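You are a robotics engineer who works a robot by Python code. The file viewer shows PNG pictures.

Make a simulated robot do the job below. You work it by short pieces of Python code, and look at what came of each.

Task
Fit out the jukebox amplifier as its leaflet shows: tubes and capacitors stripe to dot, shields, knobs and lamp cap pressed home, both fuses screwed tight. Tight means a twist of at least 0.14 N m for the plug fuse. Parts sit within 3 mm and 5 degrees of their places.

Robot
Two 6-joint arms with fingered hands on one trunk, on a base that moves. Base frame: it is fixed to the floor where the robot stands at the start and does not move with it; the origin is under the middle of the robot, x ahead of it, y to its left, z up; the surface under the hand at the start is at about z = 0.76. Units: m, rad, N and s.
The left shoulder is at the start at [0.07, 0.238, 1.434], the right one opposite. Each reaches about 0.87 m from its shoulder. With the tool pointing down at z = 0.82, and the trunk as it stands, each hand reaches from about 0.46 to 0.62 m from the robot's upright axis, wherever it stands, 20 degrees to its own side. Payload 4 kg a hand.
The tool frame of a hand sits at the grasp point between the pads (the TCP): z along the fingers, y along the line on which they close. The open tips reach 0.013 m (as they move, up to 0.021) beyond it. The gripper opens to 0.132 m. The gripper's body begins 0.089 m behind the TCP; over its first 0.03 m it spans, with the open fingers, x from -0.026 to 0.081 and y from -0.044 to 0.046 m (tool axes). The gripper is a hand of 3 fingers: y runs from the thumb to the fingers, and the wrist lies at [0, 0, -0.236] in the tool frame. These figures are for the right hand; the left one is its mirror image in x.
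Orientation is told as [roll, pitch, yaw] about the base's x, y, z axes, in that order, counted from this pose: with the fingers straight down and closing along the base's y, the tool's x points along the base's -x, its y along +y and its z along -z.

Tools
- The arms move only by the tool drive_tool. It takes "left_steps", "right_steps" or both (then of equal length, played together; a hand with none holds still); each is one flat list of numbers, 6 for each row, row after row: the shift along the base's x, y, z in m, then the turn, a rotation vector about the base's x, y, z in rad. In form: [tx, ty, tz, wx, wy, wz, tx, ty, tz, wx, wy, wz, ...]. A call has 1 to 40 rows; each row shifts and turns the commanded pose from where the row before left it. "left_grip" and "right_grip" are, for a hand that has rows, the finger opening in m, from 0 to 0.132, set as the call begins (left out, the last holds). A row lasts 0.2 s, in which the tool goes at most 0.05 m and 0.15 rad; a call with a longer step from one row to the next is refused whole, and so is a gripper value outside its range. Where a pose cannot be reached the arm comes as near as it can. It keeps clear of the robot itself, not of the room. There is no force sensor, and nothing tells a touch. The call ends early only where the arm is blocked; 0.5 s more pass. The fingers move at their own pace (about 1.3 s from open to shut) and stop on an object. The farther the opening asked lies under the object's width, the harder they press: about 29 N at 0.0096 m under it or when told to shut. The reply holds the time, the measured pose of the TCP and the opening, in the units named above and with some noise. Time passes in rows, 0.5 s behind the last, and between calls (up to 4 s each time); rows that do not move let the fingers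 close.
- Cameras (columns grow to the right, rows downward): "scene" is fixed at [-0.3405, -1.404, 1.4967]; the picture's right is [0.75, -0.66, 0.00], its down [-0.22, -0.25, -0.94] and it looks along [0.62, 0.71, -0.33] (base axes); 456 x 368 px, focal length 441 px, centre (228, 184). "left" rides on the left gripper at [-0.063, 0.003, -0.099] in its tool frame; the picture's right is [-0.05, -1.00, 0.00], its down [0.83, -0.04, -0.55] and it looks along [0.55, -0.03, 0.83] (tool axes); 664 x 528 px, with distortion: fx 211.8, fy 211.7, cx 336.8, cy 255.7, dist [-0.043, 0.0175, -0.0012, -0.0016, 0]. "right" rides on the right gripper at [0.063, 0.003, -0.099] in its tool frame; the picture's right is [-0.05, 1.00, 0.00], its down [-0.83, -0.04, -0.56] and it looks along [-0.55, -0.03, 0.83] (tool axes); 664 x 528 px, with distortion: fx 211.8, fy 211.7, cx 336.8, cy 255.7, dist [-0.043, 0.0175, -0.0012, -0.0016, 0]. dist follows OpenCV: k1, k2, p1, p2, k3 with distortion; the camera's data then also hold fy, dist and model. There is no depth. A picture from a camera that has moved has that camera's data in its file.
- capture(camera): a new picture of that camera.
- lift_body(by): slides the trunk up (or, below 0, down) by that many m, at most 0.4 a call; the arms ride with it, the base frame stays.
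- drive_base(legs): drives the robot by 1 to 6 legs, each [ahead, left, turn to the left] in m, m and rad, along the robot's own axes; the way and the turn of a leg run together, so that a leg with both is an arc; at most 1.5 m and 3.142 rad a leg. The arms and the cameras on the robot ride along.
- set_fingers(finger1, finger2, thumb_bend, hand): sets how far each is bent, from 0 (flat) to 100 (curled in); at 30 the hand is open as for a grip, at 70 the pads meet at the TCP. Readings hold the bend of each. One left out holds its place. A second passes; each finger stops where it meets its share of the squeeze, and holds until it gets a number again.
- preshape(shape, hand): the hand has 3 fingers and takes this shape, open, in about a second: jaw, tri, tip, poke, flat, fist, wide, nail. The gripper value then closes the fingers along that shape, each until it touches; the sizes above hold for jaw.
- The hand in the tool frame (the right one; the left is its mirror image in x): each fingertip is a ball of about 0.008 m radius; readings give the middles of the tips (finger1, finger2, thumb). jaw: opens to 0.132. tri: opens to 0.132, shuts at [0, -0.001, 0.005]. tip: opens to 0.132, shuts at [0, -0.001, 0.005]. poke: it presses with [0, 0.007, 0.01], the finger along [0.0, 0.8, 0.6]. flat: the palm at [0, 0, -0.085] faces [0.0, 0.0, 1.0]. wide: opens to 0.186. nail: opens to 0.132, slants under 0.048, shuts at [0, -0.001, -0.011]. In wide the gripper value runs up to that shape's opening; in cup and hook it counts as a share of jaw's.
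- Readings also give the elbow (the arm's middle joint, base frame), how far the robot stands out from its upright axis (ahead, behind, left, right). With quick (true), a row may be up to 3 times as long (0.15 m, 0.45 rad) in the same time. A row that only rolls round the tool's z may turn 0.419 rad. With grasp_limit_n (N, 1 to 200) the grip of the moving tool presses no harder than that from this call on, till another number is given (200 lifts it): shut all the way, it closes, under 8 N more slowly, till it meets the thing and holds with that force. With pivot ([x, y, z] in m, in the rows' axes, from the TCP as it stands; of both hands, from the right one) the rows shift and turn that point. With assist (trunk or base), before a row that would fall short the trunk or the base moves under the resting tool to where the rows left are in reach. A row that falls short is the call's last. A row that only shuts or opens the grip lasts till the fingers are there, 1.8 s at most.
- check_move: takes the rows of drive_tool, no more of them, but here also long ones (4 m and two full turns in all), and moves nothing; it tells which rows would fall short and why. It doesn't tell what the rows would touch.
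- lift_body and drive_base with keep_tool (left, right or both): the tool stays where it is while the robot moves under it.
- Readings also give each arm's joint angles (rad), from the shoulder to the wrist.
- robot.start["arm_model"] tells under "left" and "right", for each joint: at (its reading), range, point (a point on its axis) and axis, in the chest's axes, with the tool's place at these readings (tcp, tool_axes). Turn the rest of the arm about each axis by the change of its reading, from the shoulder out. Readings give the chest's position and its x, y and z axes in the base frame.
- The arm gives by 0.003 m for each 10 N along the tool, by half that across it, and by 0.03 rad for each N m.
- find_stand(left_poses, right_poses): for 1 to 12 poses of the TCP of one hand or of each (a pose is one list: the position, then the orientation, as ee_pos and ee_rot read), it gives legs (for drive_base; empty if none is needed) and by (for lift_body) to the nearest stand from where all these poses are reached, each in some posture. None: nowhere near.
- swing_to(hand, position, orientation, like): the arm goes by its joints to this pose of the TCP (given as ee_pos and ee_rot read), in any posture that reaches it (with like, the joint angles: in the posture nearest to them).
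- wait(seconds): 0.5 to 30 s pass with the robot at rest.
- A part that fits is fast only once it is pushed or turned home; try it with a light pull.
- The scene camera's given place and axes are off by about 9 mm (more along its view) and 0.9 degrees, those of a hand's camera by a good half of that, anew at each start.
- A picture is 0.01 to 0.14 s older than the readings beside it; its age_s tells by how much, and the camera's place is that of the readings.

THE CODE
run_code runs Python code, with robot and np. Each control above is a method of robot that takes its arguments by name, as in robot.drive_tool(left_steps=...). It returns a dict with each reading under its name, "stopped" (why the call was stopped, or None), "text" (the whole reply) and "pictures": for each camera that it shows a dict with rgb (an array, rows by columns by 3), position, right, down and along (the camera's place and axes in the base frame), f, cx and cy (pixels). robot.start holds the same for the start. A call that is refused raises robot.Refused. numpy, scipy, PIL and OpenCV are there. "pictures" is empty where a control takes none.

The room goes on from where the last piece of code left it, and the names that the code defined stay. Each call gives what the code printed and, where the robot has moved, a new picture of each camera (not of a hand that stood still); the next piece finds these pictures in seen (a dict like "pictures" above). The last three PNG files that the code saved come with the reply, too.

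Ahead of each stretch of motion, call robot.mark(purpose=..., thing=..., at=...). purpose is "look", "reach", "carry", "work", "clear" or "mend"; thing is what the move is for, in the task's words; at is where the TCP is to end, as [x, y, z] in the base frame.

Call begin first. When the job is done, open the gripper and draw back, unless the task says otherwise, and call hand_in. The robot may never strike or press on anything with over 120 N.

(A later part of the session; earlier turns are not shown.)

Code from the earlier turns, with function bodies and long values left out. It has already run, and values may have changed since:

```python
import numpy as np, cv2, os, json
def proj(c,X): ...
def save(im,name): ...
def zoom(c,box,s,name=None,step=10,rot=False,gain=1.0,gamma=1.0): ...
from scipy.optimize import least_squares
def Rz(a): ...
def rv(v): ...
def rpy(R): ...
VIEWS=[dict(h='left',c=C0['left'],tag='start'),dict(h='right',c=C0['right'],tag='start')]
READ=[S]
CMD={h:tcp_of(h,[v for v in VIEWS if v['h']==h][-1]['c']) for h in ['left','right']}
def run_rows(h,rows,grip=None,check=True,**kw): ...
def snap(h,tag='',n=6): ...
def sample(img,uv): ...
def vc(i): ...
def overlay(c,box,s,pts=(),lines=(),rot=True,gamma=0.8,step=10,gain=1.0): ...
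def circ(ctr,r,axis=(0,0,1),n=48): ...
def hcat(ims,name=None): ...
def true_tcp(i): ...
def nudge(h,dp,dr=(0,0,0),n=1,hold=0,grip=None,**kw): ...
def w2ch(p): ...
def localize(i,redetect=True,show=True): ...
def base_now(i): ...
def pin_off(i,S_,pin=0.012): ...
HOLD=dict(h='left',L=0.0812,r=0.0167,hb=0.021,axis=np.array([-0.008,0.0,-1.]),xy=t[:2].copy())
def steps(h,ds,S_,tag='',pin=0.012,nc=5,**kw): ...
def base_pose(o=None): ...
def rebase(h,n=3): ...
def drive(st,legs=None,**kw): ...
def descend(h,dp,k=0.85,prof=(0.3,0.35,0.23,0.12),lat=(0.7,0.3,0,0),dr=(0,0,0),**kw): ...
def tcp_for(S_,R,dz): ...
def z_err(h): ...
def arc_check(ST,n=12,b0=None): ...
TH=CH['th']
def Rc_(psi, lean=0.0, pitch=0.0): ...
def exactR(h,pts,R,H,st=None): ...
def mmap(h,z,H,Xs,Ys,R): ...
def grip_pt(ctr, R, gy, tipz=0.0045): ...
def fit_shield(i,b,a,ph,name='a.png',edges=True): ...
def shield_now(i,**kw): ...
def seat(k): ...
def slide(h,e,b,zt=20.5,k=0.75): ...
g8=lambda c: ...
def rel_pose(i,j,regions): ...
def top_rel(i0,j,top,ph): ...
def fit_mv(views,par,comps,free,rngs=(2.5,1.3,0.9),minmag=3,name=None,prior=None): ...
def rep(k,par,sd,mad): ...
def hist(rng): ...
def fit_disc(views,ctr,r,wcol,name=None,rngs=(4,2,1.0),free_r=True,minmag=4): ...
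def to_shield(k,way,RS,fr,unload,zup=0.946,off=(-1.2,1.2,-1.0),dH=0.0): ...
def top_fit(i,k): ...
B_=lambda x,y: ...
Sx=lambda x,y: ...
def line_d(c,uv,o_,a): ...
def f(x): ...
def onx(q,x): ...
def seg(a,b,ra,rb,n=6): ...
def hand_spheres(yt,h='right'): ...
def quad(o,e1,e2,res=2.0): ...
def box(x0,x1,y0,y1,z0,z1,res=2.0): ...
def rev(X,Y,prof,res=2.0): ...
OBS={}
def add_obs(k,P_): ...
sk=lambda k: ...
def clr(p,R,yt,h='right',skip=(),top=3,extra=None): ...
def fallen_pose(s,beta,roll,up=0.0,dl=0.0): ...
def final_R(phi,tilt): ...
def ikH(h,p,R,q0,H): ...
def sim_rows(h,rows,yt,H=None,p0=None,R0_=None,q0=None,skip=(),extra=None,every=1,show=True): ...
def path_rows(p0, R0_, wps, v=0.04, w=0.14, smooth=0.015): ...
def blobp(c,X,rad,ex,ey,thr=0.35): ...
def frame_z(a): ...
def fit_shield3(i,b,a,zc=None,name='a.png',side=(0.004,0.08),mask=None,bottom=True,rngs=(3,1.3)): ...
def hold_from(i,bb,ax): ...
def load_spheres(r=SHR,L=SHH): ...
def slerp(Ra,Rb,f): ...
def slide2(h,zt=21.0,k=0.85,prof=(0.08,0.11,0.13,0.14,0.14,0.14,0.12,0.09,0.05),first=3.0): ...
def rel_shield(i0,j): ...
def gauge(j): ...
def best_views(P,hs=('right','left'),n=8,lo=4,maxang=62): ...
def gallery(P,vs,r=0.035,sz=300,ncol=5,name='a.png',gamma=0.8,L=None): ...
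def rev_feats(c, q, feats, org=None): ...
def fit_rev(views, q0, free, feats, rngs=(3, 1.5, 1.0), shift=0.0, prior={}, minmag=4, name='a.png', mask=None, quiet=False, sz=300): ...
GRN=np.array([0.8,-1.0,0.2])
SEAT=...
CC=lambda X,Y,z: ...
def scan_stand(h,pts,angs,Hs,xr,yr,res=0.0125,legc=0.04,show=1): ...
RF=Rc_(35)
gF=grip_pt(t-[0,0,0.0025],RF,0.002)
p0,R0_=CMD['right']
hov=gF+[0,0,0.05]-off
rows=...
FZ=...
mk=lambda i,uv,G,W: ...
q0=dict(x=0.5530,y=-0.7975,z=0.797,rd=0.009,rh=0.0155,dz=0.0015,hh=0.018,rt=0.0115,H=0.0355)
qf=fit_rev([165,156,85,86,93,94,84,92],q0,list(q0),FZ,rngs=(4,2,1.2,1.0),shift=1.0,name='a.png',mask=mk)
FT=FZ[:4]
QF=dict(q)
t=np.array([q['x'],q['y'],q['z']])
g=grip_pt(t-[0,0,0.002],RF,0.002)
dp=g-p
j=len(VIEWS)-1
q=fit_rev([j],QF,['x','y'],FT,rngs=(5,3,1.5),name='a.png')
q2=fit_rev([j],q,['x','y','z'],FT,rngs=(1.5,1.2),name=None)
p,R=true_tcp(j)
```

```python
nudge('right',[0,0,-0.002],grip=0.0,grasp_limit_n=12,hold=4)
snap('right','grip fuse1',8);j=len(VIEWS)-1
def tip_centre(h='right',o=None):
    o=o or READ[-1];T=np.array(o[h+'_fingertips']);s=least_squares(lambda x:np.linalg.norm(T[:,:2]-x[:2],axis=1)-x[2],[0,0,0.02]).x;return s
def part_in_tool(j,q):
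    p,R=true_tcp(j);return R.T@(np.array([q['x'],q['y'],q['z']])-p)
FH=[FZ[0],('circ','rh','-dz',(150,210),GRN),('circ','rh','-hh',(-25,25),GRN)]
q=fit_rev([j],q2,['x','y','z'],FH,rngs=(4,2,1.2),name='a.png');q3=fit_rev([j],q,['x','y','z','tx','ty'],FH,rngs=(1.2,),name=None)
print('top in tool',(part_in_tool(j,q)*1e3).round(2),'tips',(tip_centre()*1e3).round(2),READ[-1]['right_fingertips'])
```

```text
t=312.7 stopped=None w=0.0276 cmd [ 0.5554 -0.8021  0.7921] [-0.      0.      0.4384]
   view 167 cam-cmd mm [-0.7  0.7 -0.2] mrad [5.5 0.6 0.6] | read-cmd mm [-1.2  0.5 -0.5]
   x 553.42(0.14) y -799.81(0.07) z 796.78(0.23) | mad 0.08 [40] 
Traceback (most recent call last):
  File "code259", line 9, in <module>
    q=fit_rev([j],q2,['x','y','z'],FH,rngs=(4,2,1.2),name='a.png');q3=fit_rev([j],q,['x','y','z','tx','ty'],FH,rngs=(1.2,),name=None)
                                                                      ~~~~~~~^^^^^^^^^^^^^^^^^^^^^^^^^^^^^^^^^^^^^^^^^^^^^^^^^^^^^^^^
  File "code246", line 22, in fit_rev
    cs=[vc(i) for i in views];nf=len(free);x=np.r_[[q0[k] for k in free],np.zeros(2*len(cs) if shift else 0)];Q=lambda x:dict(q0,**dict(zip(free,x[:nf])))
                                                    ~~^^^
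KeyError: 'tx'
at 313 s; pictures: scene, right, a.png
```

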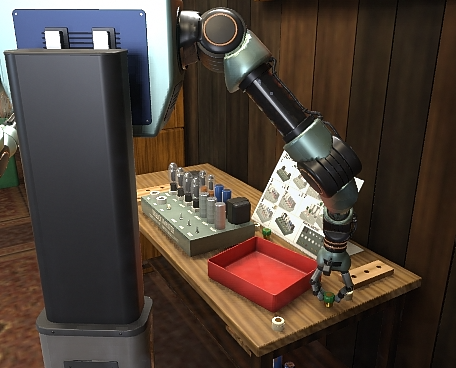

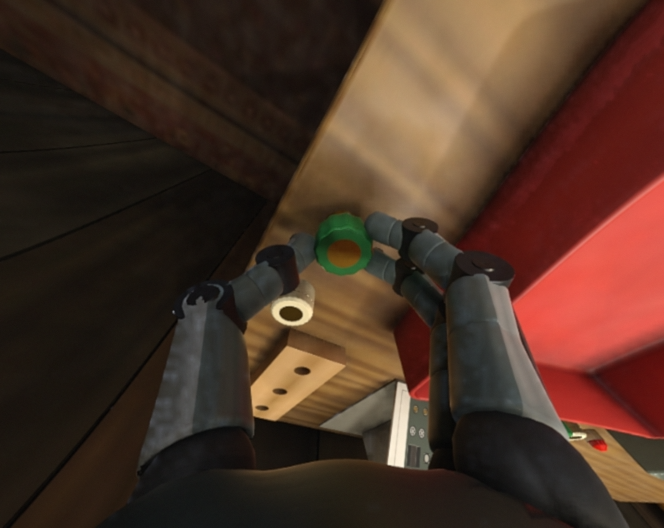

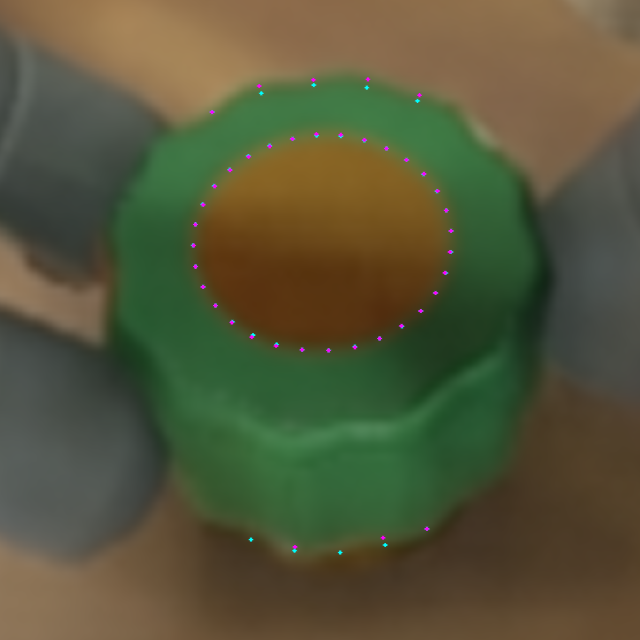

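```python
q.update(tx=0.,ty=0.);QF.update(tx=0.,ty=0.)
q3=fit_rev([j],q,['x','y','z','tx','ty'],FH,rngs=(1.2,),name=None)
print('top in tool',(part_in_tool(j,q)*1e3).round(2),'tips',(tip_centre()*1e3).round(2),READ[-1]['right_fingertips'])
OBS.pop('fuse1')
FH_=0.0350
hold_from(j,np.array([q['x'],q['y'],q['z']-FH_]),np.array([0,0,1.]))
ST2=np.array([0.130,-0.345,1.15]);b0=base_pose()
# carry pose: the one that the drive brings to just in front of the holders
RU=Rc_(56);dth=ST2[2]-b0[2]
endp=CC(-135,150,0.915)
A=Rz(-dth)@(endp-[ST2[0],ST2[1],0])+[b0[0],b0[1],0];RA=Rz(-dth)@RU
print((w2ch(A)*1e3).round(0),np.degrees(rpy(RA)[2]-TH),exactR('right',[A],RA,READ[-1]['chest position'][2]))
cm=CMD['right'];CMD['right']=(A,RA);arc_check(ST2,n=6);CMD['right']=cm
```

```text
x 553.51(0.17) y -799.74(0.09) z 796.57(0.29) tx -27.18(7.72) ty 12.23(9.58) | mad 0.06 [41] 
top in tool [ 0.54  1.99 -4.87] tips [-0.53  1.54 22.95] [[0.0121, 0.0207, 0.0053], [-0.0122, 0.0213, 0.0055], [-0.0002, -0.0214, 0.0037]]
   hold [ 0.6   1.8  30.13] [-0.0018  0.0053 -1.    ]
[ -79. -234.  915.] 37.5507589967875 [-0.0153062]
[0.2788920149543734, 0.04495529936996908, 0.32199999999999995]
[ 0.04  -0.562  0.882] [ 0.076  0.325 -0.133] [array([-535.,   73., 1040.]), array([ -80., -169.,  915.])]
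[ 0.062 -0.52   0.935] [ 0.084  0.306 -0.124] [array([-552.,  113., 1040.]), array([ -84., -104.,  915.])]
[ 0.083 -0.478  0.989] [ 0.088  0.289 -0.118] [array([-570.,  153., 1040.]), array([-92., -40., 915.])]
[ 0.101 -0.434  1.043] [ 0.089  0.274 -0.115] [array([-591.,  191., 1040.]), array([-103.,   24.,  915.])]
[ 0.117 -0.39   1.096] [ 0.086  0.261 -0.116] [array([-614.,  228., 1040.]), array([-117.,   88.,  915.])]
[ 0.13  -0.345  1.15 ] [ 0.093  0.251 -0.121] [array([-638.,  263., 1040.]), array([-135.,  150.,  915.])]
at 313 s; pictures: none, as the robot has not moved
```

```python
H0=READ[-1]['chest position'][2]
for X,Y,z in [(-170,120,0.90),(-170,80,0.90),(-160,60,0.90),(-150,40,0.90),(-170,40,0.90),(-150,0,0.90),(-190,80,0.90)]:
    endp=CC(X,Y,z);A=Rz(-dth)@(endp-[ST2[0],ST2[1],0])+[b0[0],b0[1],0]
    print((X,Y),(w2ch(A)*1e3).round(0),exactR('right',[A],RA,H0).round(2))
```

```text
(-170, 120) [-122. -252.  900.] [-0.14]
(-170, 80) [-135. -290.  900.] [-0.15]
(-160, 60) [-132. -312.  900.] [-0.1]
(-150, 40) [-128. -334.  900.] [-0.06]
(-170, 40) [-147. -328.  900.] [-0.15]
(-150, 0) [-141. -372.  900.] [-0.04]
(-190, 80) [-154. -283.  900.] [-0.23]
at 313 s; pictures: none, as the robot has not moved
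```

```python
def shoulder(h='right',b=None):
    b=base_pose() if b is None else b;return np.r_[b[:2],0]+Rz(b[2])@[0.07,-0.238 if h=='right' else 0.238,0]
def outward(p,R,deg,b=None):
    d=np.array(p)-shoulder('right',b);d[2]=0;d/=np.linalg.norm(d);return rv(np.cross(d,[0,0,1.])*np.radians(deg))@R
endp=CC(-170,90,0.90);A=Rz(-dth)@(endp-[ST2[0],ST2[1],0])+[b0[0],b0[1],0]
for deg in (0,8,12,16,20): RA2=outward(A,RA,deg);print(deg,RA2[:,2].round(2),exactR('right',[A],RA2,H0).round(2))
RA2=outward(A,RA,15)
p0,R0_=CMD['right']
rows=path_rows(p0,R0_,[(p0+[0,0,0.02],R0_),(p0+[0,0.004,0.075],R0_),(CC(30,-560,0.895),slerp(R0_,RA2,0.4)),(A,RA2)],v=0.04,w=0.14,smooth=0.015)
rows=np.r_[[rows[0]*0.35],[rows[0]*0.65],rows[1:]]
print(len(rows),robot.check_move(right_steps=[float(x) for x in rows.ravel()])['text'])
_=sim_rows('right',rows,22,extra=load_spheres(0.0155,0.035))
cm=CMD['right'];CMD['right']=(A,RA2);arc_check(ST2,n=6);CMD['right']=cm
```

```text
0 [ 0.  0. -1.] [-0.14]
8 [ 0.07  0.12 -0.99] [-0.15]
12 [ 0.1   0.18 -0.98] [-0.15]
16 [ 0.13  0.24 -0.96] [-0.14]
20 [ 0.16  0.3  -0.94] [-0.13]
16 right hand would fall short: row 14, 15, 16 (row 14: the arm would meet the robot's body; short by 0.018 m and 0.017 rad; no clear posture reaches the last pose from here; it does with the base 0.071 m ahead and 0.071 to the left; it does with the tool turned by [-0.122, 0.227, 0.035] rad about the base axes; with assist the robot looks for a place from which the rows are in reach)
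right fingertips at the last pose, as now bent (base frame): [[0.391, -0.368, 0.894], [0.412, -0.357, 0.899], [0.421, -0.399, 0.892]]
0 [  81. -668.  800.] [-0.46  0.75  1.3   0.87 -0.92 -1.42] dq 0.03  [(26.2, 'table', 'f10'), (33.9, 'tray', 'f21')]
1 [  81. -668.  814.] [-0.5   0.79  1.36  0.89 -0.93 -1.37] dq 0.06  [(40.3, 'tray', 'f21'), (40.4, 'table', 'f10')]
2 [  81. -665.  854.] [-0.62  0.94  1.53  0.96 -0.92 -1.23] dq 0.16  [(56.3, 'tray', 'f20'), (58.0, 'knob2', 'load')]
3 [  70. -641.  873.] [-0.66  0.98  1.64  0.94 -0.93 -1.12] dq 0.12  [(45.7, 'tray', 'load'), (82.1, 'knob2', 'load')]
4 [  53. -606.  883.] [-0.63  0.94  1.73  0.86 -0.98 -1.05] dq 0.09  [(32.0, 'tray', 'load'), (108.4, 'table', 'th0')]
5 [  36. -571.  892.] [-0.59  0.87  1.81  0.77 -1.05 -1.  ] dq 0.08  [(41.1, 'tray', 'load'), (117.3, 'table', 'th0')]
6 [  17. -537.  895.] [-0.53  0.75  1.86  0.67 -1.15 -1.  ] dq 0.12  [(64.4, 'tray', 'load'), (120.5, 'table', 'th0')]
7 [  -3. -502.  896.] [-0.46  0.6   1.88  0.55 -1.24 -1.03] dq 0.15  [(94.8, 'tray', 'th0'), (120.9, 'table', 'th0')]
8 [ -23. -468.  897.] [-0.39  0.45  1.9   0.43 -1.32 -1.07] dq 0.15  [(86.4, 'tray', 'load'), (121.2, 'table', 'th0')]
9 [ -43. -433.  897.] [-0.34  0.3   1.89  0.31 -1.37 -1.12] dq 0.15  [(78.4, 'tray', 'load'), (121.6, 'table', 'th0')]
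10 [ -63. -399.  898.] [-0.29  0.16  1.88  0.19 -1.4  -1.17] dq 0.14  [(58.0, 'tray', 'load'), (122.0, 'table', 'th0')]
11 [ -83. -365.  898.] [-0.24  0.02  1.85  0.07 -1.4  -1.22] dq 0.14  [(46.8, 'tray', 'load'), (114.0, 'chassis', 'load')]
12 [-103. -330.  899.] [-0.2  -0.11  1.81 -0.04 -1.38 -1.25] dq 0.13  [(50.5, 'tray', 'load'), (82.9, 'chassis', 'load')]
13 [-123. -296.  900.] [-0.16 -0.22  1.75 -0.14 -1.35 -1.27] dq 0.11  [(56.5, 'chassis', 'load'), (75.0, 'tray', 'load')]
14 [-130. -283.  900.] [-0.14 -0.26  1.73 -0.18 -1.33 -1.28] dq 0.04  [(49.3, 'chassis', 'load'), (73.1, 'T', 'load')]
15 [-132. -280.  900.] [-0.14 -0.26  1.72 -0.18 -1.33 -1.28] dq 0.01  [(48.1, 'chassis', 'load'), (71.7, 'T', 'load')]
worst (26.2, 'table', 'f10', 0)
[0.2788920149543734, 0.04495529936996908, 0.32199999999999995]
[ 0.04  -0.562  0.882] [ 0.076  0.325 -0.133] [array([-535.,   73., 1040.]), array([-130., -218.,  900.])]
[ 0.062 -0.52   0.935] [ 0.084  0.306 -0.124] [array([-552.,  113., 1040.]), array([-131., -156.,  900.])]
[ 0.083 -0.478  0.989] [ 0.088  0.289 -0.118] [array([-570.,  153., 1040.]), array([-136.,  -93.,  900.])]
[ 0.101 -0.434  1.043] [ 0.089  0.274 -0.115] [array([-591.,  191., 1040.]), array([-144.,  -32.,  900.])]
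[ 0.117 -0.39   1.096] [ 0.086  0.261 -0.116] [array([-614.,  228., 1040.]), array([-155.,   29.,  900.])]
[ 0.13  -0.345  1.15 ] [ 0.093  0.251 -0.121] [array([-638.,  263., 1040.]), array([-170.,   90.,  900.])]
at 313 s; pictures: scene
```

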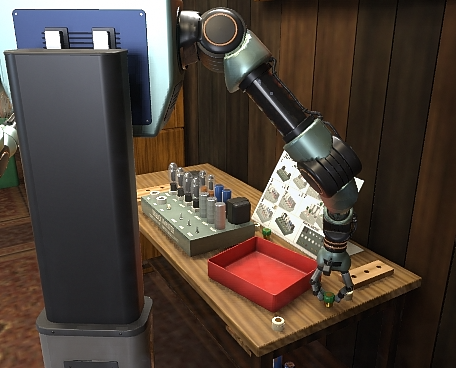

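```python
A=CC(-135,-410,0.905);print(exactR('right',[A],RA,H0))
rows=path_rows(p0,R0_,[(p0+[0,0,0.02],R0_),(p0+[0,0.004,0.078],R0_),(CC(20,-580,0.90),slerp(R0_,RA,0.4)),(A,RA)],v=0.04,w=0.14,smooth=0.015)
rows=np.r_[[rows[0]*0.35],[rows[0]*0.65],rows[1:]]
t=robot.check_move(right_steps=[float(x) for x in rows.ravel()])['text'];print(len(rows),t)
_=sim_rows('right',rows,22,extra=load_spheres(0.0155,0.035),every=3)
cm=CMD['right'];CMD['right']=(A,RA);arc_check(ST2,n=6);CMD['right']=cm
if 'every row' in t:
    robot.mark(purpose='carry',thing='fuse',at=[float(x) for x in SEAT['U1']+[0,0,0.018]])
    run_rows('right',rows)
    drive(ST2)
    rebase('right',8)
```

```text
[0.08372702]
14 every row is in reach
right fingertips at the last pose, as now bent (base frame): [[0.365, -0.496, 0.898], [0.386, -0.485, 0.898], [0.395, -0.528, 0.9]]
0 [  81. -668.  799.] [-0.46  0.75  1.3   0.87 -0.92 -1.42] dq 0.03  [(25.8, 'table', 'f10'), (33.8, 'tray', 'f21')]
3 [  70. -650.  875.] [-0.67  1.    1.64  0.96 -0.94 -1.11] dq 0.13  [(54.5, 'tray', 'load'), (81.6, 'knob2', 'load')]
6 [   4. -562.  901.] [-0.54  0.76  1.89  0.67 -1.27 -0.98] dq 0.13  [(55.0, 'tray', 'load'), (127.0, 'table', 'f10')]
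9 [ -73. -478.  903.] [-0.38  0.28  1.96  0.26 -1.57 -1.11] dq 0.17  [(56.2, 'tray', 'load'), (129.5, 'table', 'f10')]
12 [-133. -412.  905.] [-0.3  -0.1   1.93 -0.1  -1.63 -1.26] dq 0.06  [(53.8, 'tray', 'load'), (131.4, 'table', 'f10')]
13 [-135. -410.  905.] [-0.3  -0.11  1.93 -0.11 -1.63 -1.27] dq 0.01  [(53.8, 'tray', 'load'), (131.5, 'table', 'f10')]
worst (25.8, 'table', 'f10', 0)
[0.2788920149543734, 0.04495529936996908, 0.32199999999999995]
[ 0.04  -0.562  0.882] [ 0.076  0.325 -0.133] [array([-535.,   73., 1040.]), array([-126., -348.,  905.])]
[ 0.062 -0.52   0.935] [ 0.084  0.306 -0.124] [array([-552.,  113., 1040.]), array([-121., -285.,  905.])]
[ 0.083 -0.478  0.989] [ 0.088  0.289 -0.118] [array([-570.,  153., 1040.]), array([-118., -222.,  905.])]
[ 0.101 -0.434  1.043] [ 0.089  0.274 -0.115] [array([-591.,  191., 1040.]), array([-120., -159.,  905.])]
[ 0.117 -0.39   1.096] [ 0.086  0.261 -0.116] [array([-614.,  228., 1040.]), array([-124.,  -97.,  905.])]
[ 0.13  -0.345  1.15 ] [ 0.093  0.251 -0.121] [array([-638.,  263., 1040.]), array([-132.,  -34.,  905.])]
t=316.0 stopped=None w=0.0268 cmd [ 0.3866 -0.5107  0.905 ] [0.    0.    0.483]
318.6 None [ 0.1355 -0.3428  1.147 ] [0.1332, -0.3408, 1.4667]
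   view 168 cam-cmd mm [-5.6  0.6 -0.4] mrad [ 2.9  0.  -1.4] | read-cmd mm [-4.7  0.4 -1.7]
   loc n=8 rms 0.08 dv [-0.4  0.4 -0.2 -1.6 -0.2  0. ]
    right [ 0.454  -0.1389  0.9044] [ 0.0008 -0.001   0.8005]
at 319 s; pictures: scene, right, left
```

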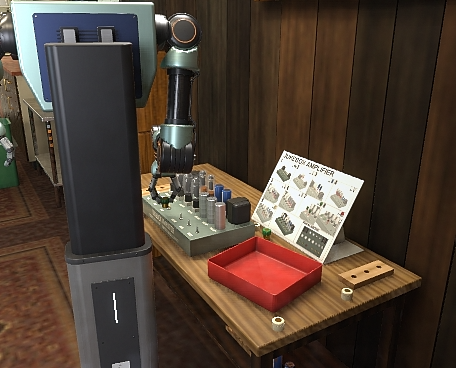

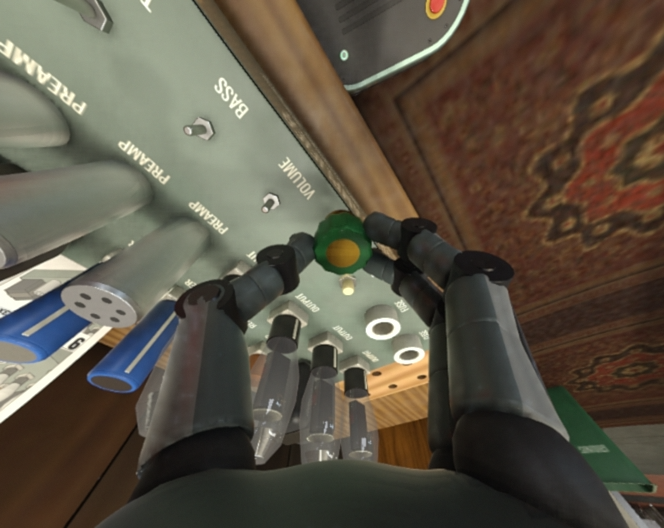

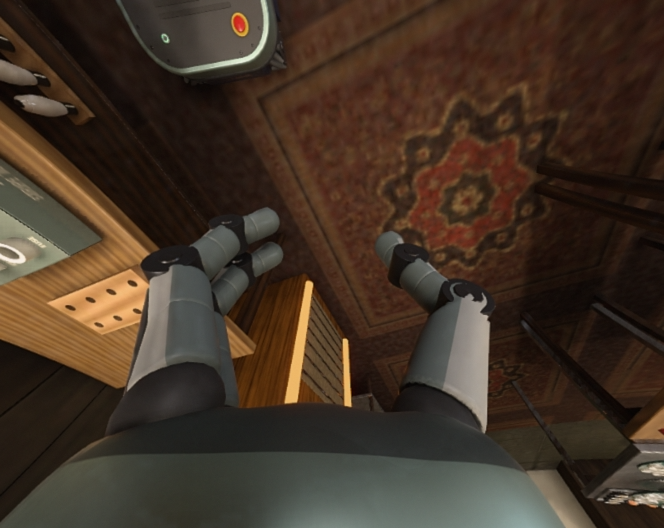

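```python
j=len(VIEWS)-1
def held_q(j,Q,Ht):
    b,a=base_now(j);t=b+a*Ht;return dict(Q,x=t[0],y=t[1],z=t[2],tx=a[0]/a[2],ty=a[1]/a[2])
FH2=[FZ[0],('circ','rh','-dz',(150,210),GRN),('circ','rh','-hh',(-25,25),GRN)]
q=fit_rev([j],held_q(j,QF,FH_),['x','y','z'],FH2,rngs=(3,1.5,1.2),name=None);print('top in tool',(part_in_tool(j,q)*1e3).round(2))
q3=fit_rev([j],q,['x','y','z','tx','ty'],FH2,rngs=(1.2,),name=None);print('top in tool',(part_in_tool(j,q3)*1e3).round(2),'tips',(tip_centre()*1e3).round(2),READ[-1]['right_fingertips'])
save(np.hstack([zoom(VIEWS[i]['c'],(300,195,390,285),8,gamma=0.7) for i in (167,168)]),'a.png')
tgt=SEAT['U1'];RU=Rc_(56);hov=tcp_for(tgt,RU,0.007)
p0,R0_=CMD['right']
rows=path_rows(p0,R0_,[(CC(-112,110,0.905),RU),(hov+[-0.002,-0.004,0.012],RU),(hov,RU)],v=0.04,w=0.14,smooth=0.015)
t=robot.check_move(right_steps=[float(x) for x in rows.ravel()])['text'];print(len(rows),t)
_=sim_rows('right',rows,22,extra=load_spheres(0.0115,0.035))
```

```text
x 452.60(0.14) y -138.39(0.14) z 909.17(0.29) | mad 0.11 [40] 
top in tool [ 0.66  1.38 -4.73]
   x 452.83(0.11) y -138.12(0.11) z 908.57(0.24) tx -26.58(9.71) ty -4.93(7.46) | mad 0.05 [40] 
top in tool [ 0.31  1.4  -4.14] tips [ 0.57  1.49 22.4 ] [[0.0121, 0.0207, 0.0053], [-0.0122, 0.0199, 0.0051], [0.0, -0.0209, 0.0039]]
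8 every row is in reach
right fingertips at the last pose, as now bent (base frame): [[0.513, 0.069, 0.882], [0.531, 0.085, 0.882], [0.552, 0.048, 0.883]]
0 [-129.  -11.  905.] [-0.24 -0.12  1.87 -0.11 -1.63 -1.26] dq 0.08  [(43.3, 'chassis', 'load'), (57.5, 'O4', 'th1')]
1 [-124.   26.  905.] [-0.12 -0.12  1.76 -0.12 -1.64 -1.25] dq 0.12  [(36.6, 'PI', 'load'), (43.5, 'chassis', 'load')]
2 [-119.   64.  905.] [-0.   -0.12  1.64 -0.12 -1.64 -1.24] dq 0.12  [(35.6, 'PI', 'load'), (36.7, 'U2', 'load')]
3 [-113.  102.  905.] [ 0.12 -0.12  1.5  -0.11 -1.62 -1.22] dq 0.14  [(24.8, 'U2', 'load'), (43.8, 'chassis', 'load')]
4 [-102.  138.  903.] [ 0.25 -0.1   1.33 -0.09 -1.58 -1.21] dq 0.17  [(22.5, 'U2', 'load'), (27.9, 'U1', 'load')]
5 [-90. 173. 899.] [ 0.38 -0.08  1.13 -0.07 -1.52 -1.2 ] dq 0.20  [(18.7, 'U1', 'load'), (28.0, 'O2', 'th1')]
6 [-88. 180. 889.] [ 0.42 -0.08  1.05 -0.07 -1.47 -1.19] dq 0.08  [(9.4, 'U1', 'load'), (21.3, 'O1', 'th1')]
7 [-87. 182. 887.] [ 0.43 -0.07  1.03 -0.07 -1.46 -1.19] dq 0.02  [(7.3, 'U1', 'load'), (19.6, 'O1', 'th1')]
worst (7.3, 'U1', 'load', 7)
at 319 s; pictures: scene, a.png
```

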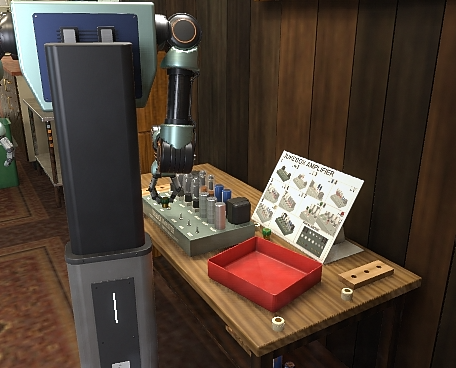

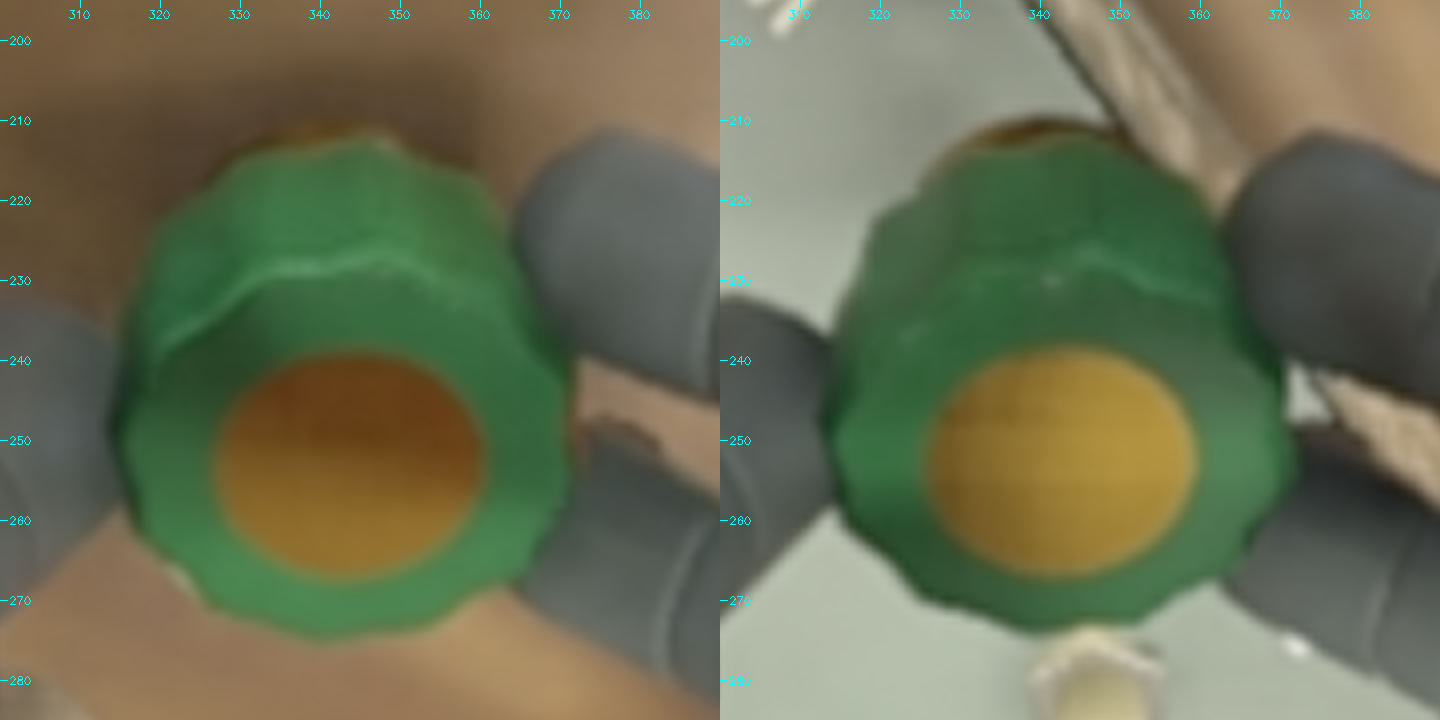

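```python
HOLD.update(xy=np.array([0.0004,0.0014]),L=0.0305,axis=np.array([0,0,-1.]))
hov=tcp_for(tgt,RU,0.007)
rows=path_rows(p0,R0_,[(CC(-112,110,0.905),RU),(hov+[-0.002,-0.004,0.012],RU),(hov,RU)],v=0.04,w=0.14,smooth=0.015)
run_rows('right',rows)
snap('right','hover U1',10);localize(-1);j=len(VIEWS)-1;print(VIEWS[j].get('pts',{}).keys(),VIEWS[j].get('obs',{}).keys())
e,b=pin_off(j,tgt,0)
c=vc(j);bb,a=base_now(j)
hcat([overlay(c,(295,170,395,290),7,[],[(proj(c,circ(tgt,0.0201)),(255,0,0)),(proj(c,circ(tgt,0.0124)),(255,0,0)),(proj(c,circ(bb,0.0115,a)),(0,255,255))],gamma=0.8,rot=False),zoom(c,(295,170,395,290),7,gamma=0.8)],'a.png')
```

```text
t=320.7 stopped=None w=0.0252 cmd [0.5351 0.0645 0.8875] [0.    0.    0.805]
   view 169 cam-cmd mm [-0.4 -1.9  0.1] mrad [ 1.  -0.9 -4.8] | read-cmd mm [ 0.  -1.   0.6]
   loc n=5 rms 0.11 dv [-0.6  1.5  1.6  0.4  0.3  0.3]
dict_keys(['lO2', 'lO3', 'lU1', 'lU2', 'U2']) dict_keys([])
   base over socket 8.7 mm, pins off [-1.01 -0.31] mm, tilt [-0.6 -1.4] mrad
at 321 s; pictures: scene, right, a.png
```

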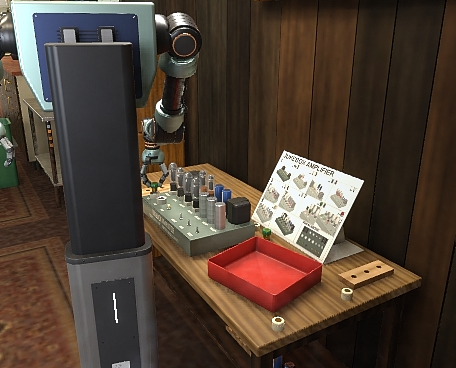

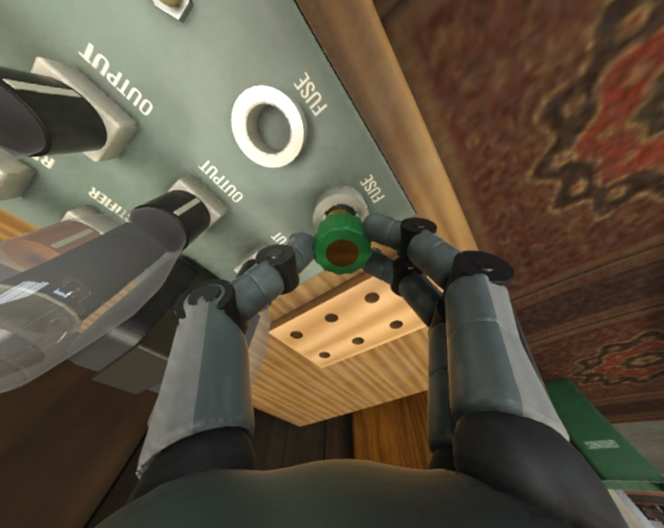

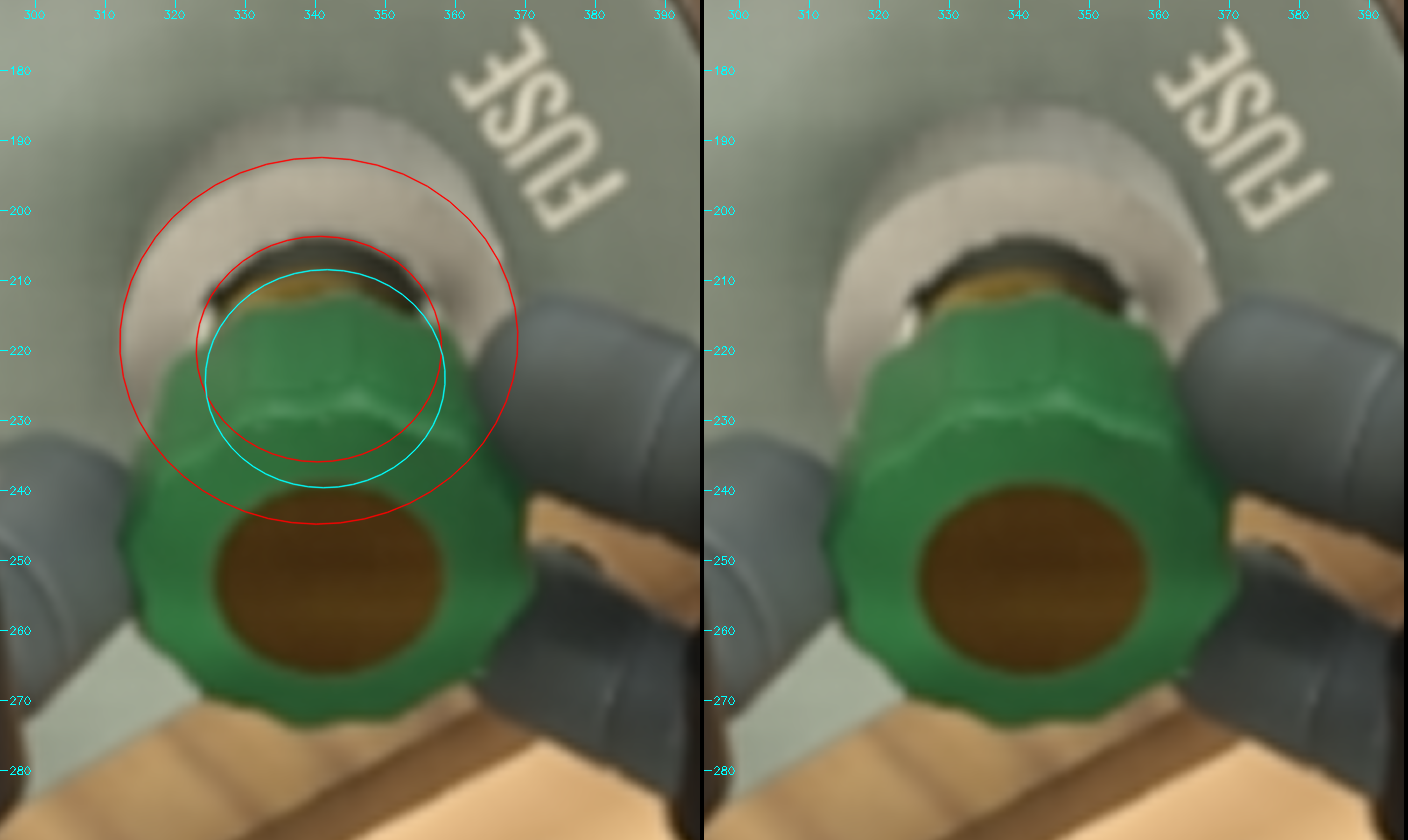

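```python
print(READ[-1]['right_fingertips'],(tip_centre()*1e3).round(2))
e,b=steps('right',[[0.55,0.3,-4.0],[0,0,-3.2]],tgt,pin=0,nc=10);j=len(VIEWS)-1
def show_held(j,tgt,rs,rb,name='a.png',box=(295,175,395,290)):
    c=vc(j);bb,a=base_now(j)
    hcat([overlay(c,box,7,[],[(proj(c,circ(tgt,r_)),(255,0,0)) for r_ in rs]+[(proj(c,circ(bb,rb,a)),(0,255,255))],gamma=0.8,rot=False),zoom(c,box,7,gamma=0.8)],name)
show_held(j,tgt,(0.0201,0.0124),0.0115)
q=fit_rev([j],held_q(j,QF,FH_),['x','y','z'],FH2,rngs=(3,1.5,1.2),name=None);print('top in tool',(part_in_tool(j,q)*1e3).round(2),(tip_centre()*1e3).round(2))
```

```text
[[0.012, 0.0206, 0.0035], [-0.0122, 0.0199, 0.0051], [0.0, -0.0209, 0.0039]] [ 0.44  1.46 22.36]
t=321.6 stopped=None w=0.0252 cmd [0.5356 0.0648 0.8803] [0.    0.    0.805]
   view 170 cam-cmd mm [ 1.1 -0.3 -0. ] mrad [ 2.1 -1.9 -6.2] | read-cmd mm [ 0.9 -0.7  0.7]
   loc n=5 rms 0.13 dv [-0.2  0.2  0.3  0.5  0.3  1.7]
   moved [ 2.44  0.62 -8.54] [ 1.2 -1.   0. ] true-cmd [ 0.85 -0.04  0.31] [ 2.6 -1.6 -4.5]
   base over socket 0.1 mm, pins off [1.46 0.34] mm, tilt [-1.6 -2.6] mrad
   x 536.30(0.11) y 66.15(0.11) z 882.89(0.24) | mad 0.08 [42] 
top in tool [-0.87  1.07 -2.27] [ 0.44  1.46 22.36]
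at 322 s; pictures: scene, right, a.png
```

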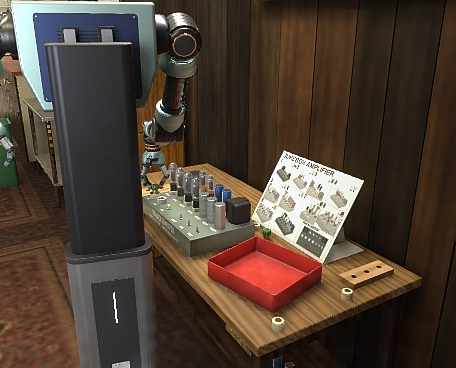

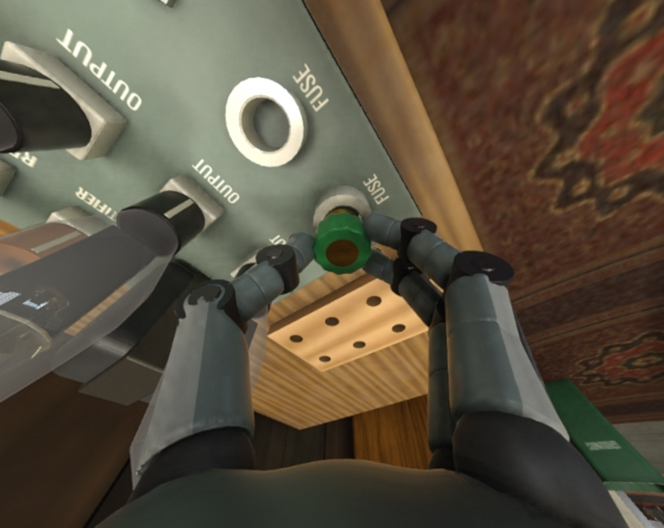

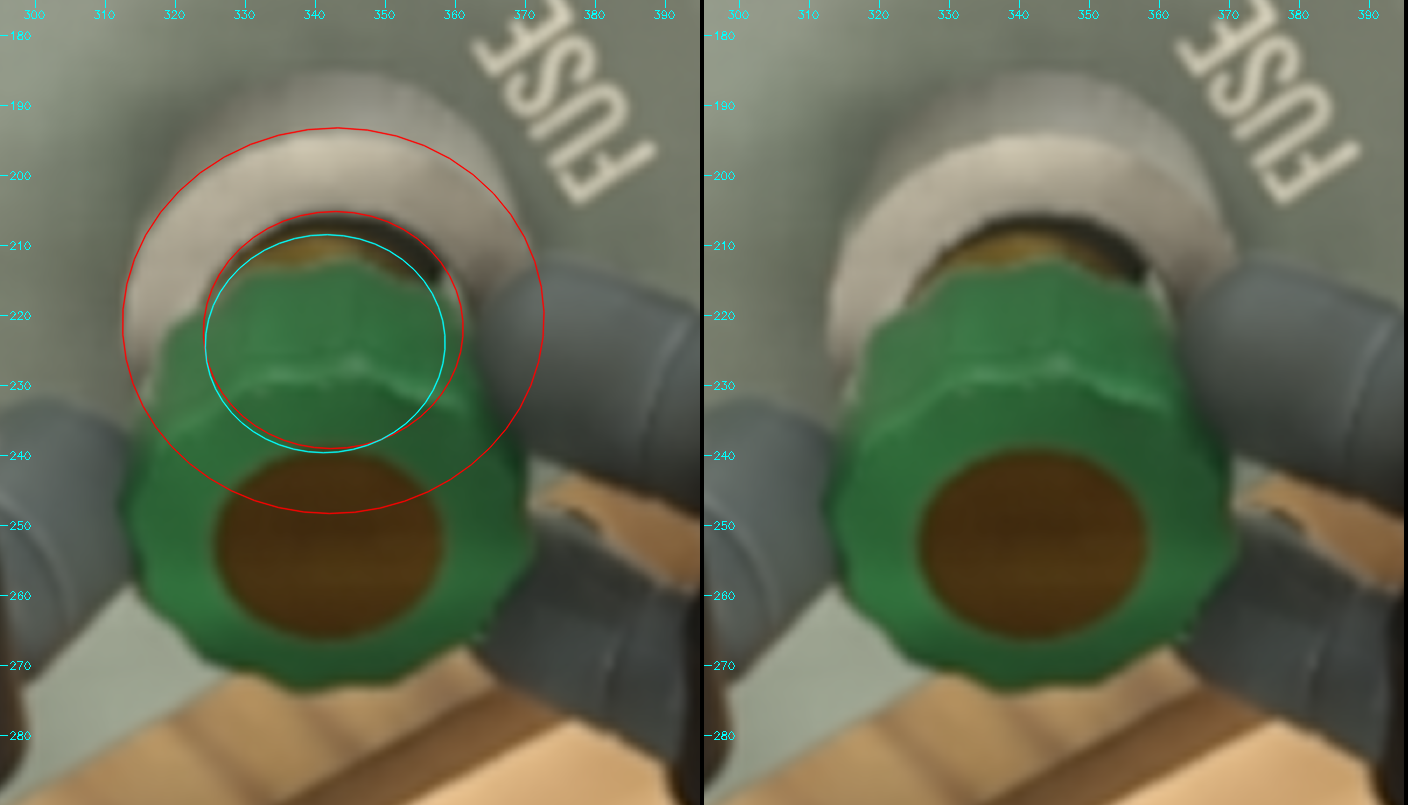

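```python
e,b=steps('right',[[-1.4,-0.1,-0.5],[0,0,-3.5]],tgt,pin=0,nc=10);j=len(VIEWS)-1
show_held(j,tgt,(0.0201,0.0124),0.0115);print(READ[-1]['right_fingertips'])
```

```text
t=323.0 stopped=None w=0.0252 cmd [0.5342 0.0647 0.8763] [0.    0.    0.805]
   view 171 cam-cmd mm [2.7 0.  0.6] mrad [ 3.5 -0.2 -5.5] | read-cmd mm [ 1.3 -1.5  0.3]
   loc n=5 rms 0.11 dv [-2.  -0.1 -0.4  0.7  0.3  1.1]
   moved [-1.57 -0.15 -4.14] [1.6 1.7 0.1] true-cmd [ 0.69 -0.09  0.17] [ 4.2  0.1 -4.4]
   base over socket -4.0 mm, pins off [-0.16  0.25] mm, tilt [ 0.1 -4.2] mrad
[[0.0121, 0.0208, 0.004], [-0.0122, 0.0199, 0.0051], [0.0, -0.0209, 0.0039]]
at 323 s; pictures: scene, right, a.png
```

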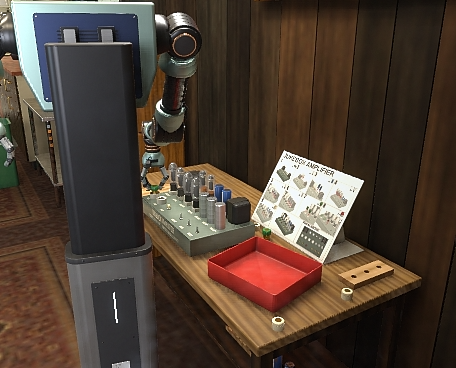

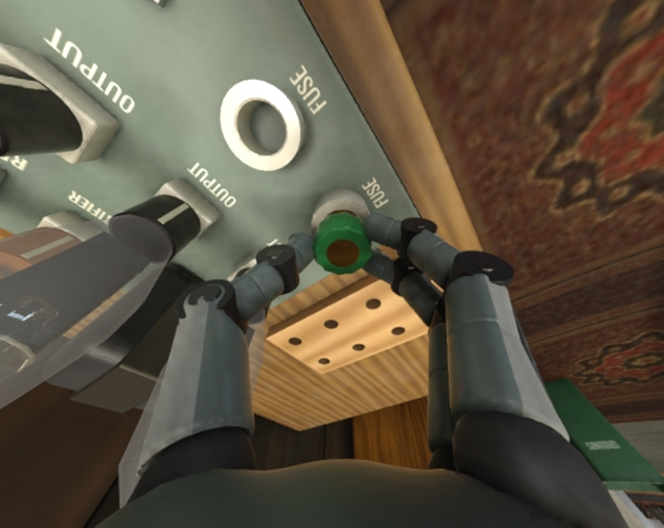

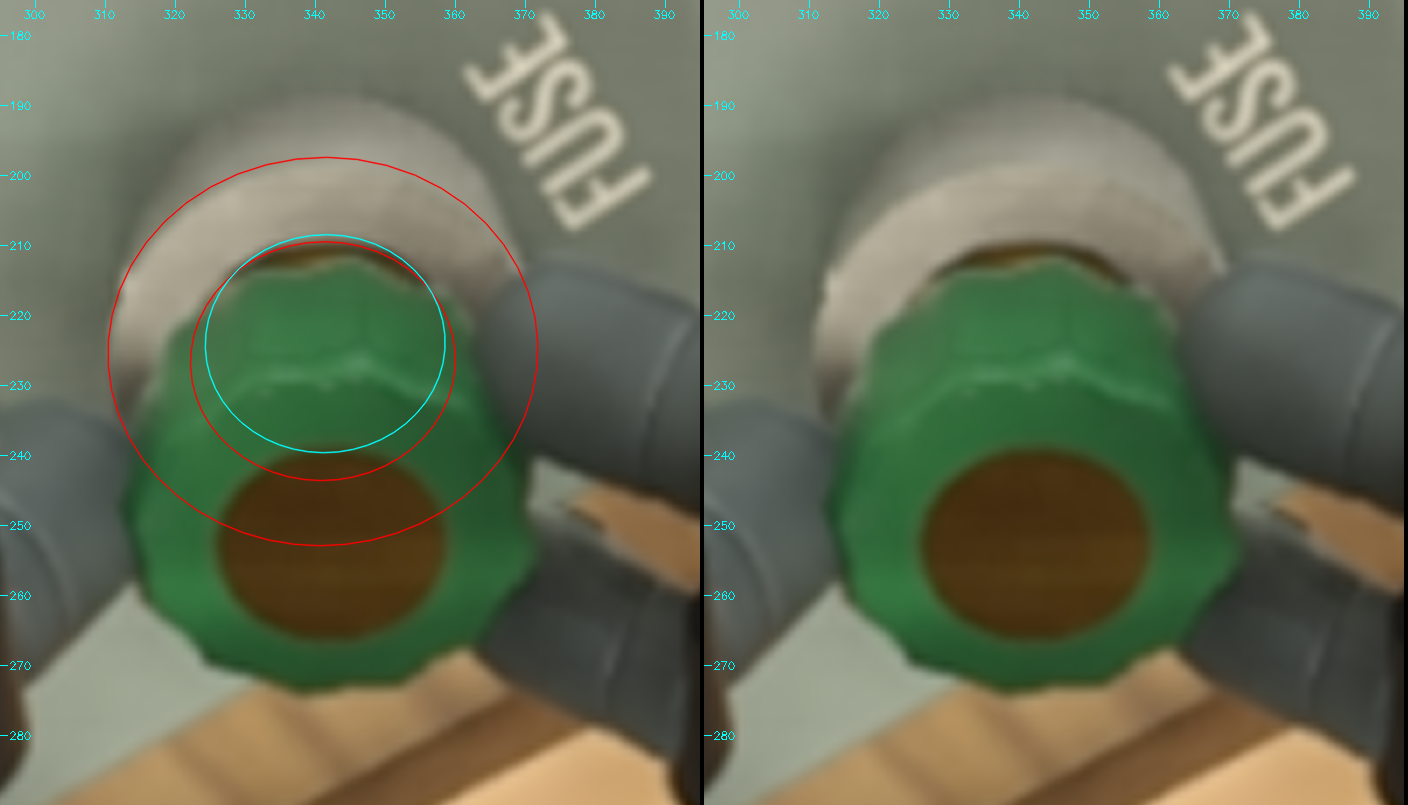

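```python
for it in range(3):
    e,b=steps('right',[[0,0,-3.8]],tgt,pin=0,nc=10);j=len(VIEWS)-1
    if z_err('right')>0.0016: break
show_held(j,tgt,(0.0201,0.0124),0.0115);print(READ[-1]['right_fingertips'])
```

```text
t=323.4 stopped=None w=0.0253 cmd [0.5342 0.0647 0.8725] [0.    0.    0.805]
   view 172 cam-cmd mm [ 2.4 -1.   1.4] mrad [ 4.  -2.1 -5.8] | read-cmd mm [0.6 0.2 2.6]
   loc n=5 rms 0.13 dv [-1.6  1.3  0.4  0.5  0.4  1.5]
   moved [ 0.12  0.39 -2.23] [ 0.3 -1.9  0.1] true-cmd [0.81 0.3  1.74] [ 4.5 -1.8 -4.3]
   base over socket -6.3 mm, pins off [0.02 0.65] mm, tilt [-1.8 -4.5] mrad
[[0.012, 0.0197, 0.0042], [-0.0122, 0.0199, 0.0051], [0.0, -0.0209, 0.0039]]
at 323 s; pictures: scene, a.png
```

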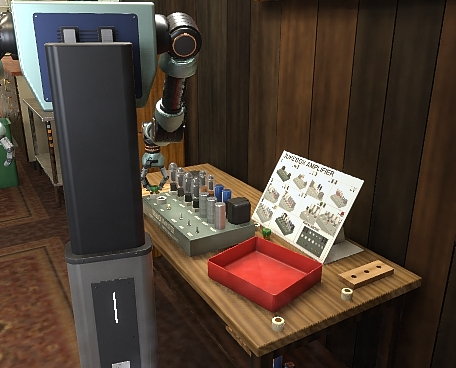

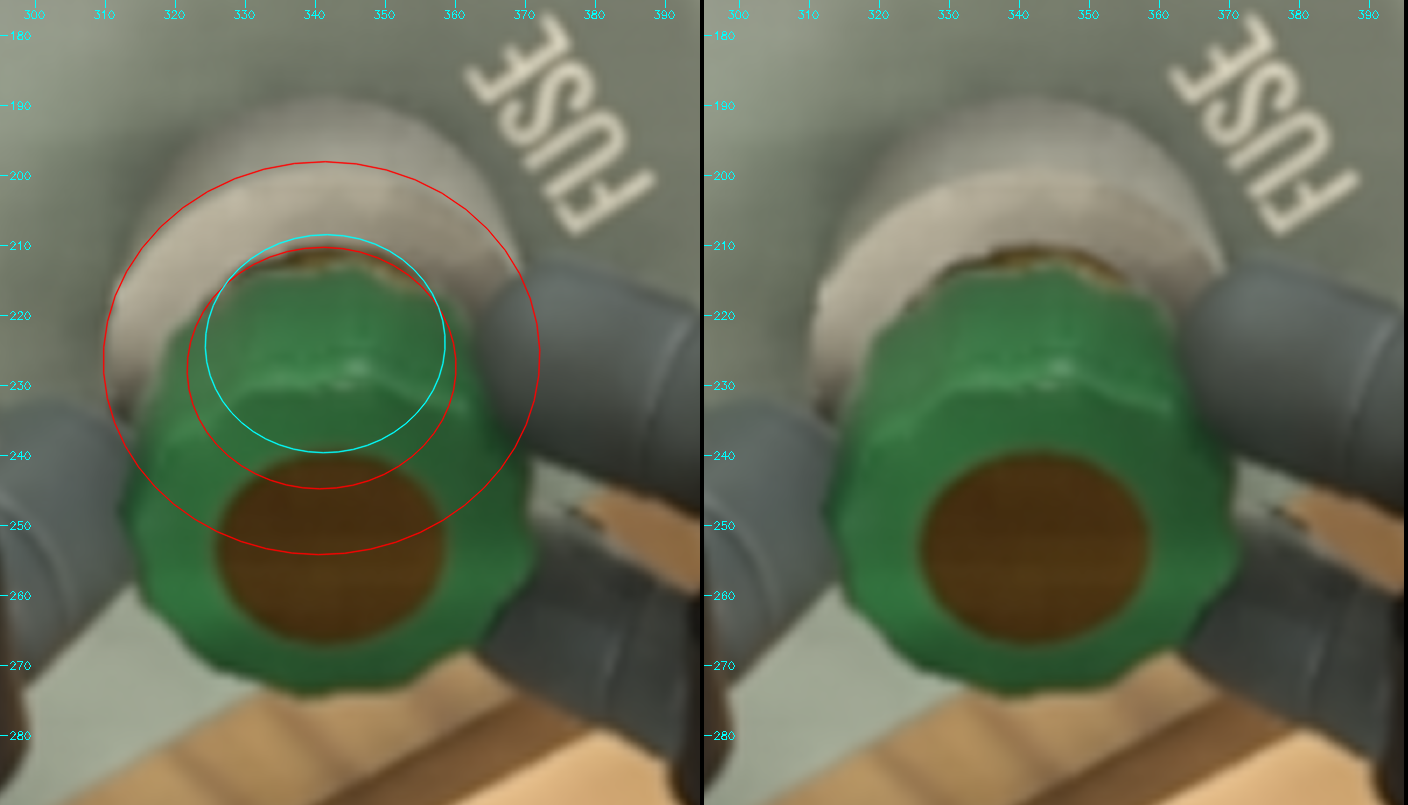

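```python
def psi_now(): return np.degrees((rpy(CMD['right'][1])[2]-TH+np.pi)%(2*np.pi)-np.pi)
def turn_rows(dpsi,dz,piv,n=7,dxy=(0,0),p=None,R=None):
    # roll about the upright line through tool point piv (x,y), easing in and out
    if p is None: p,R=CMD['right']
    w=np.ones(n);w[0]=0.6;w[-1]=0.5;w/=w.sum();rows=[];o=R@np.r_[piv,0]
    for f in w:
        a=np.radians(dpsi)*f;o2=Rz(a)@o;rows.append(np.r_[o-o2+np.r_[dxy,dz]*f,0,0,a]);o=o2
    return np.array(rows)
def flute(j,q):
    # phase of the 12 flutes in the chassis frame (deg, mod 30), from the outline of the top face
    c=vc(j);o=np.array([q['x'],q['y'],q['z']-q['dz']]);d=c['position']-o;a0=np.arctan2(d[1],d[0]);t=a0+np.radians(np.arange(135,226,2.));rr=np.arange(0.0125,0.0185,0.0001)
    P_=o+rr[None,:,None]*np.c_[np.cos(t),np.sin(t),0*t][:,None,:];im=sample(c['rgb'],proj(c,P_.reshape(-1,3)).reshape(len(t),len(rr),2));g=im[...,1]/(im[...,0]+8)
    r=rr[np.argmin(np.gradient(g,axis=1),1)];A_=np.c_[np.ones(len(t)),np.cos(t-a0),np.sin(t-a0),np.cos(12*(t-TH)),np.sin(12*(t-TH))];x=np.linalg.lstsq(A_,r,rcond=None)[0]
    return np.degrees(np.arctan2(x[4],x[3]))/12%30,np.hypot(x[3],x[4])*1e3
def fuse_state(j,z=None,name=None):
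    q0=dict(QF,x=tgt[0],y=tgt[1],z=z if z else (base_now(j)[0][2]+FH_),tx=0.,ty=0.)
    q=fit_rev([j],q0,['x','y','z'],FH2[:1],rngs=(4,2,1.2),name=name,prior=dict(x=0.0002,y=0.0002),quiet=True)
    qz=fit_rev([j],dict(q,x=tgt[0],y=tgt[1]),['z'],FH2[:1],rngs=(2,),name=None,quiet=True)
    ph,amp=flute(j,q);p,R=true_tcp(j);ps=np.degrees(rpy(R)[2]-TH)
    print('   fuse top z %.2f (on axis %.2f) off %s | in tool %s | flute %.1f (amp %.2f) in hand %.1f | psi %.2f'%(q['z']*1e3,qz['z']*1e3,((np.r_[q['x'],q['y']]-tgt[:2])*1e3).round(2),(part_in_tool(j,q)*1e3).round(1),ph,amp,(ph-ps)%30,ps));return q
for i in (171,172): q=fuse_state(i)
rows=turn_rows(-110,-0.0012,(0.0003,0.0013))
print(rows.round(4));print(robot.check_move(right_steps=[float(x) for x in rows.ravel()])['text'])
p=CMD['right'][0];robot.mark(purpose='work',thing='fuse',at=[float(p[0]),float(p[1]),float(p[2]-0.006)])
try:
    run_rows('right',rows)
    snap('right','stroke 1',10);localize(-1);j=len(VIEWS)-1;print('zerr',z_err('right'));q=fuse_state(j,name='a.png')
except robot.Refused as ex: print(ex)
```

```text
fuse top z 879.12 (on axis 880.59) off [0.67 0.83] | in tool [-0.7  1.3 -2.6] | flute 15.6 (amp 0.33) in hand 19.8 | psi 55.75
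   fuse top z 877.24 (on axis 879.10) off [0.9  1.21] | in tool [-0.8  1.2 -3. ] | flute 15.7 (amp 0.29) in hand 20.0 | psi 55.75
[[-0.0001 -0.0002 -0.0001  0.      0.     -0.1888]
 [-0.0003 -0.0003 -0.0002  0.      0.     -0.3147]
 [-0.0004 -0.0002 -0.0002  0.      0.     -0.3147]
 [-0.0004 -0.     -0.0002  0.      0.     -0.3147]
 [-0.0004  0.0001 -0.0002  0.      0.     -0.3147]
 [-0.0004  0.0002 -0.0002  0.      0.     -0.3147]
 [-0.0001  0.0002 -0.0001  0.      0.     -0.1574]]
every row is in reach
right fingertips at the last pose, as now bent (base frame): [[0.546, 0.083, 0.867], [0.557, 0.061, 0.866], [0.515, 0.054, 0.867]]
t=325.1 stopped=None w=0.0256 cmd [0.532  0.0646 0.8713] [-0.      0.     -1.1149]
   view 173 cam-cmd mm [ 1.5 -2.3  0.5] mrad [-1.3 -2.3  3.1] | read-cmd mm [ 0.8 -1.4  0.8]
   loc n=5 rms 0.09 dv [-0.3  2.1  0.9 -0.2 -0.2  0.6]
zerr 0.0014578114546779375
   fuse top z 878.08 (on axis 877.59) off [0.07 0.47] | in tool [ 0.9  1.2 -5.3] | flute 26.5 (amp 0.29) in hand 20.3 | psi -53.79
at 325 s; pictures: scene, right, a.png
```

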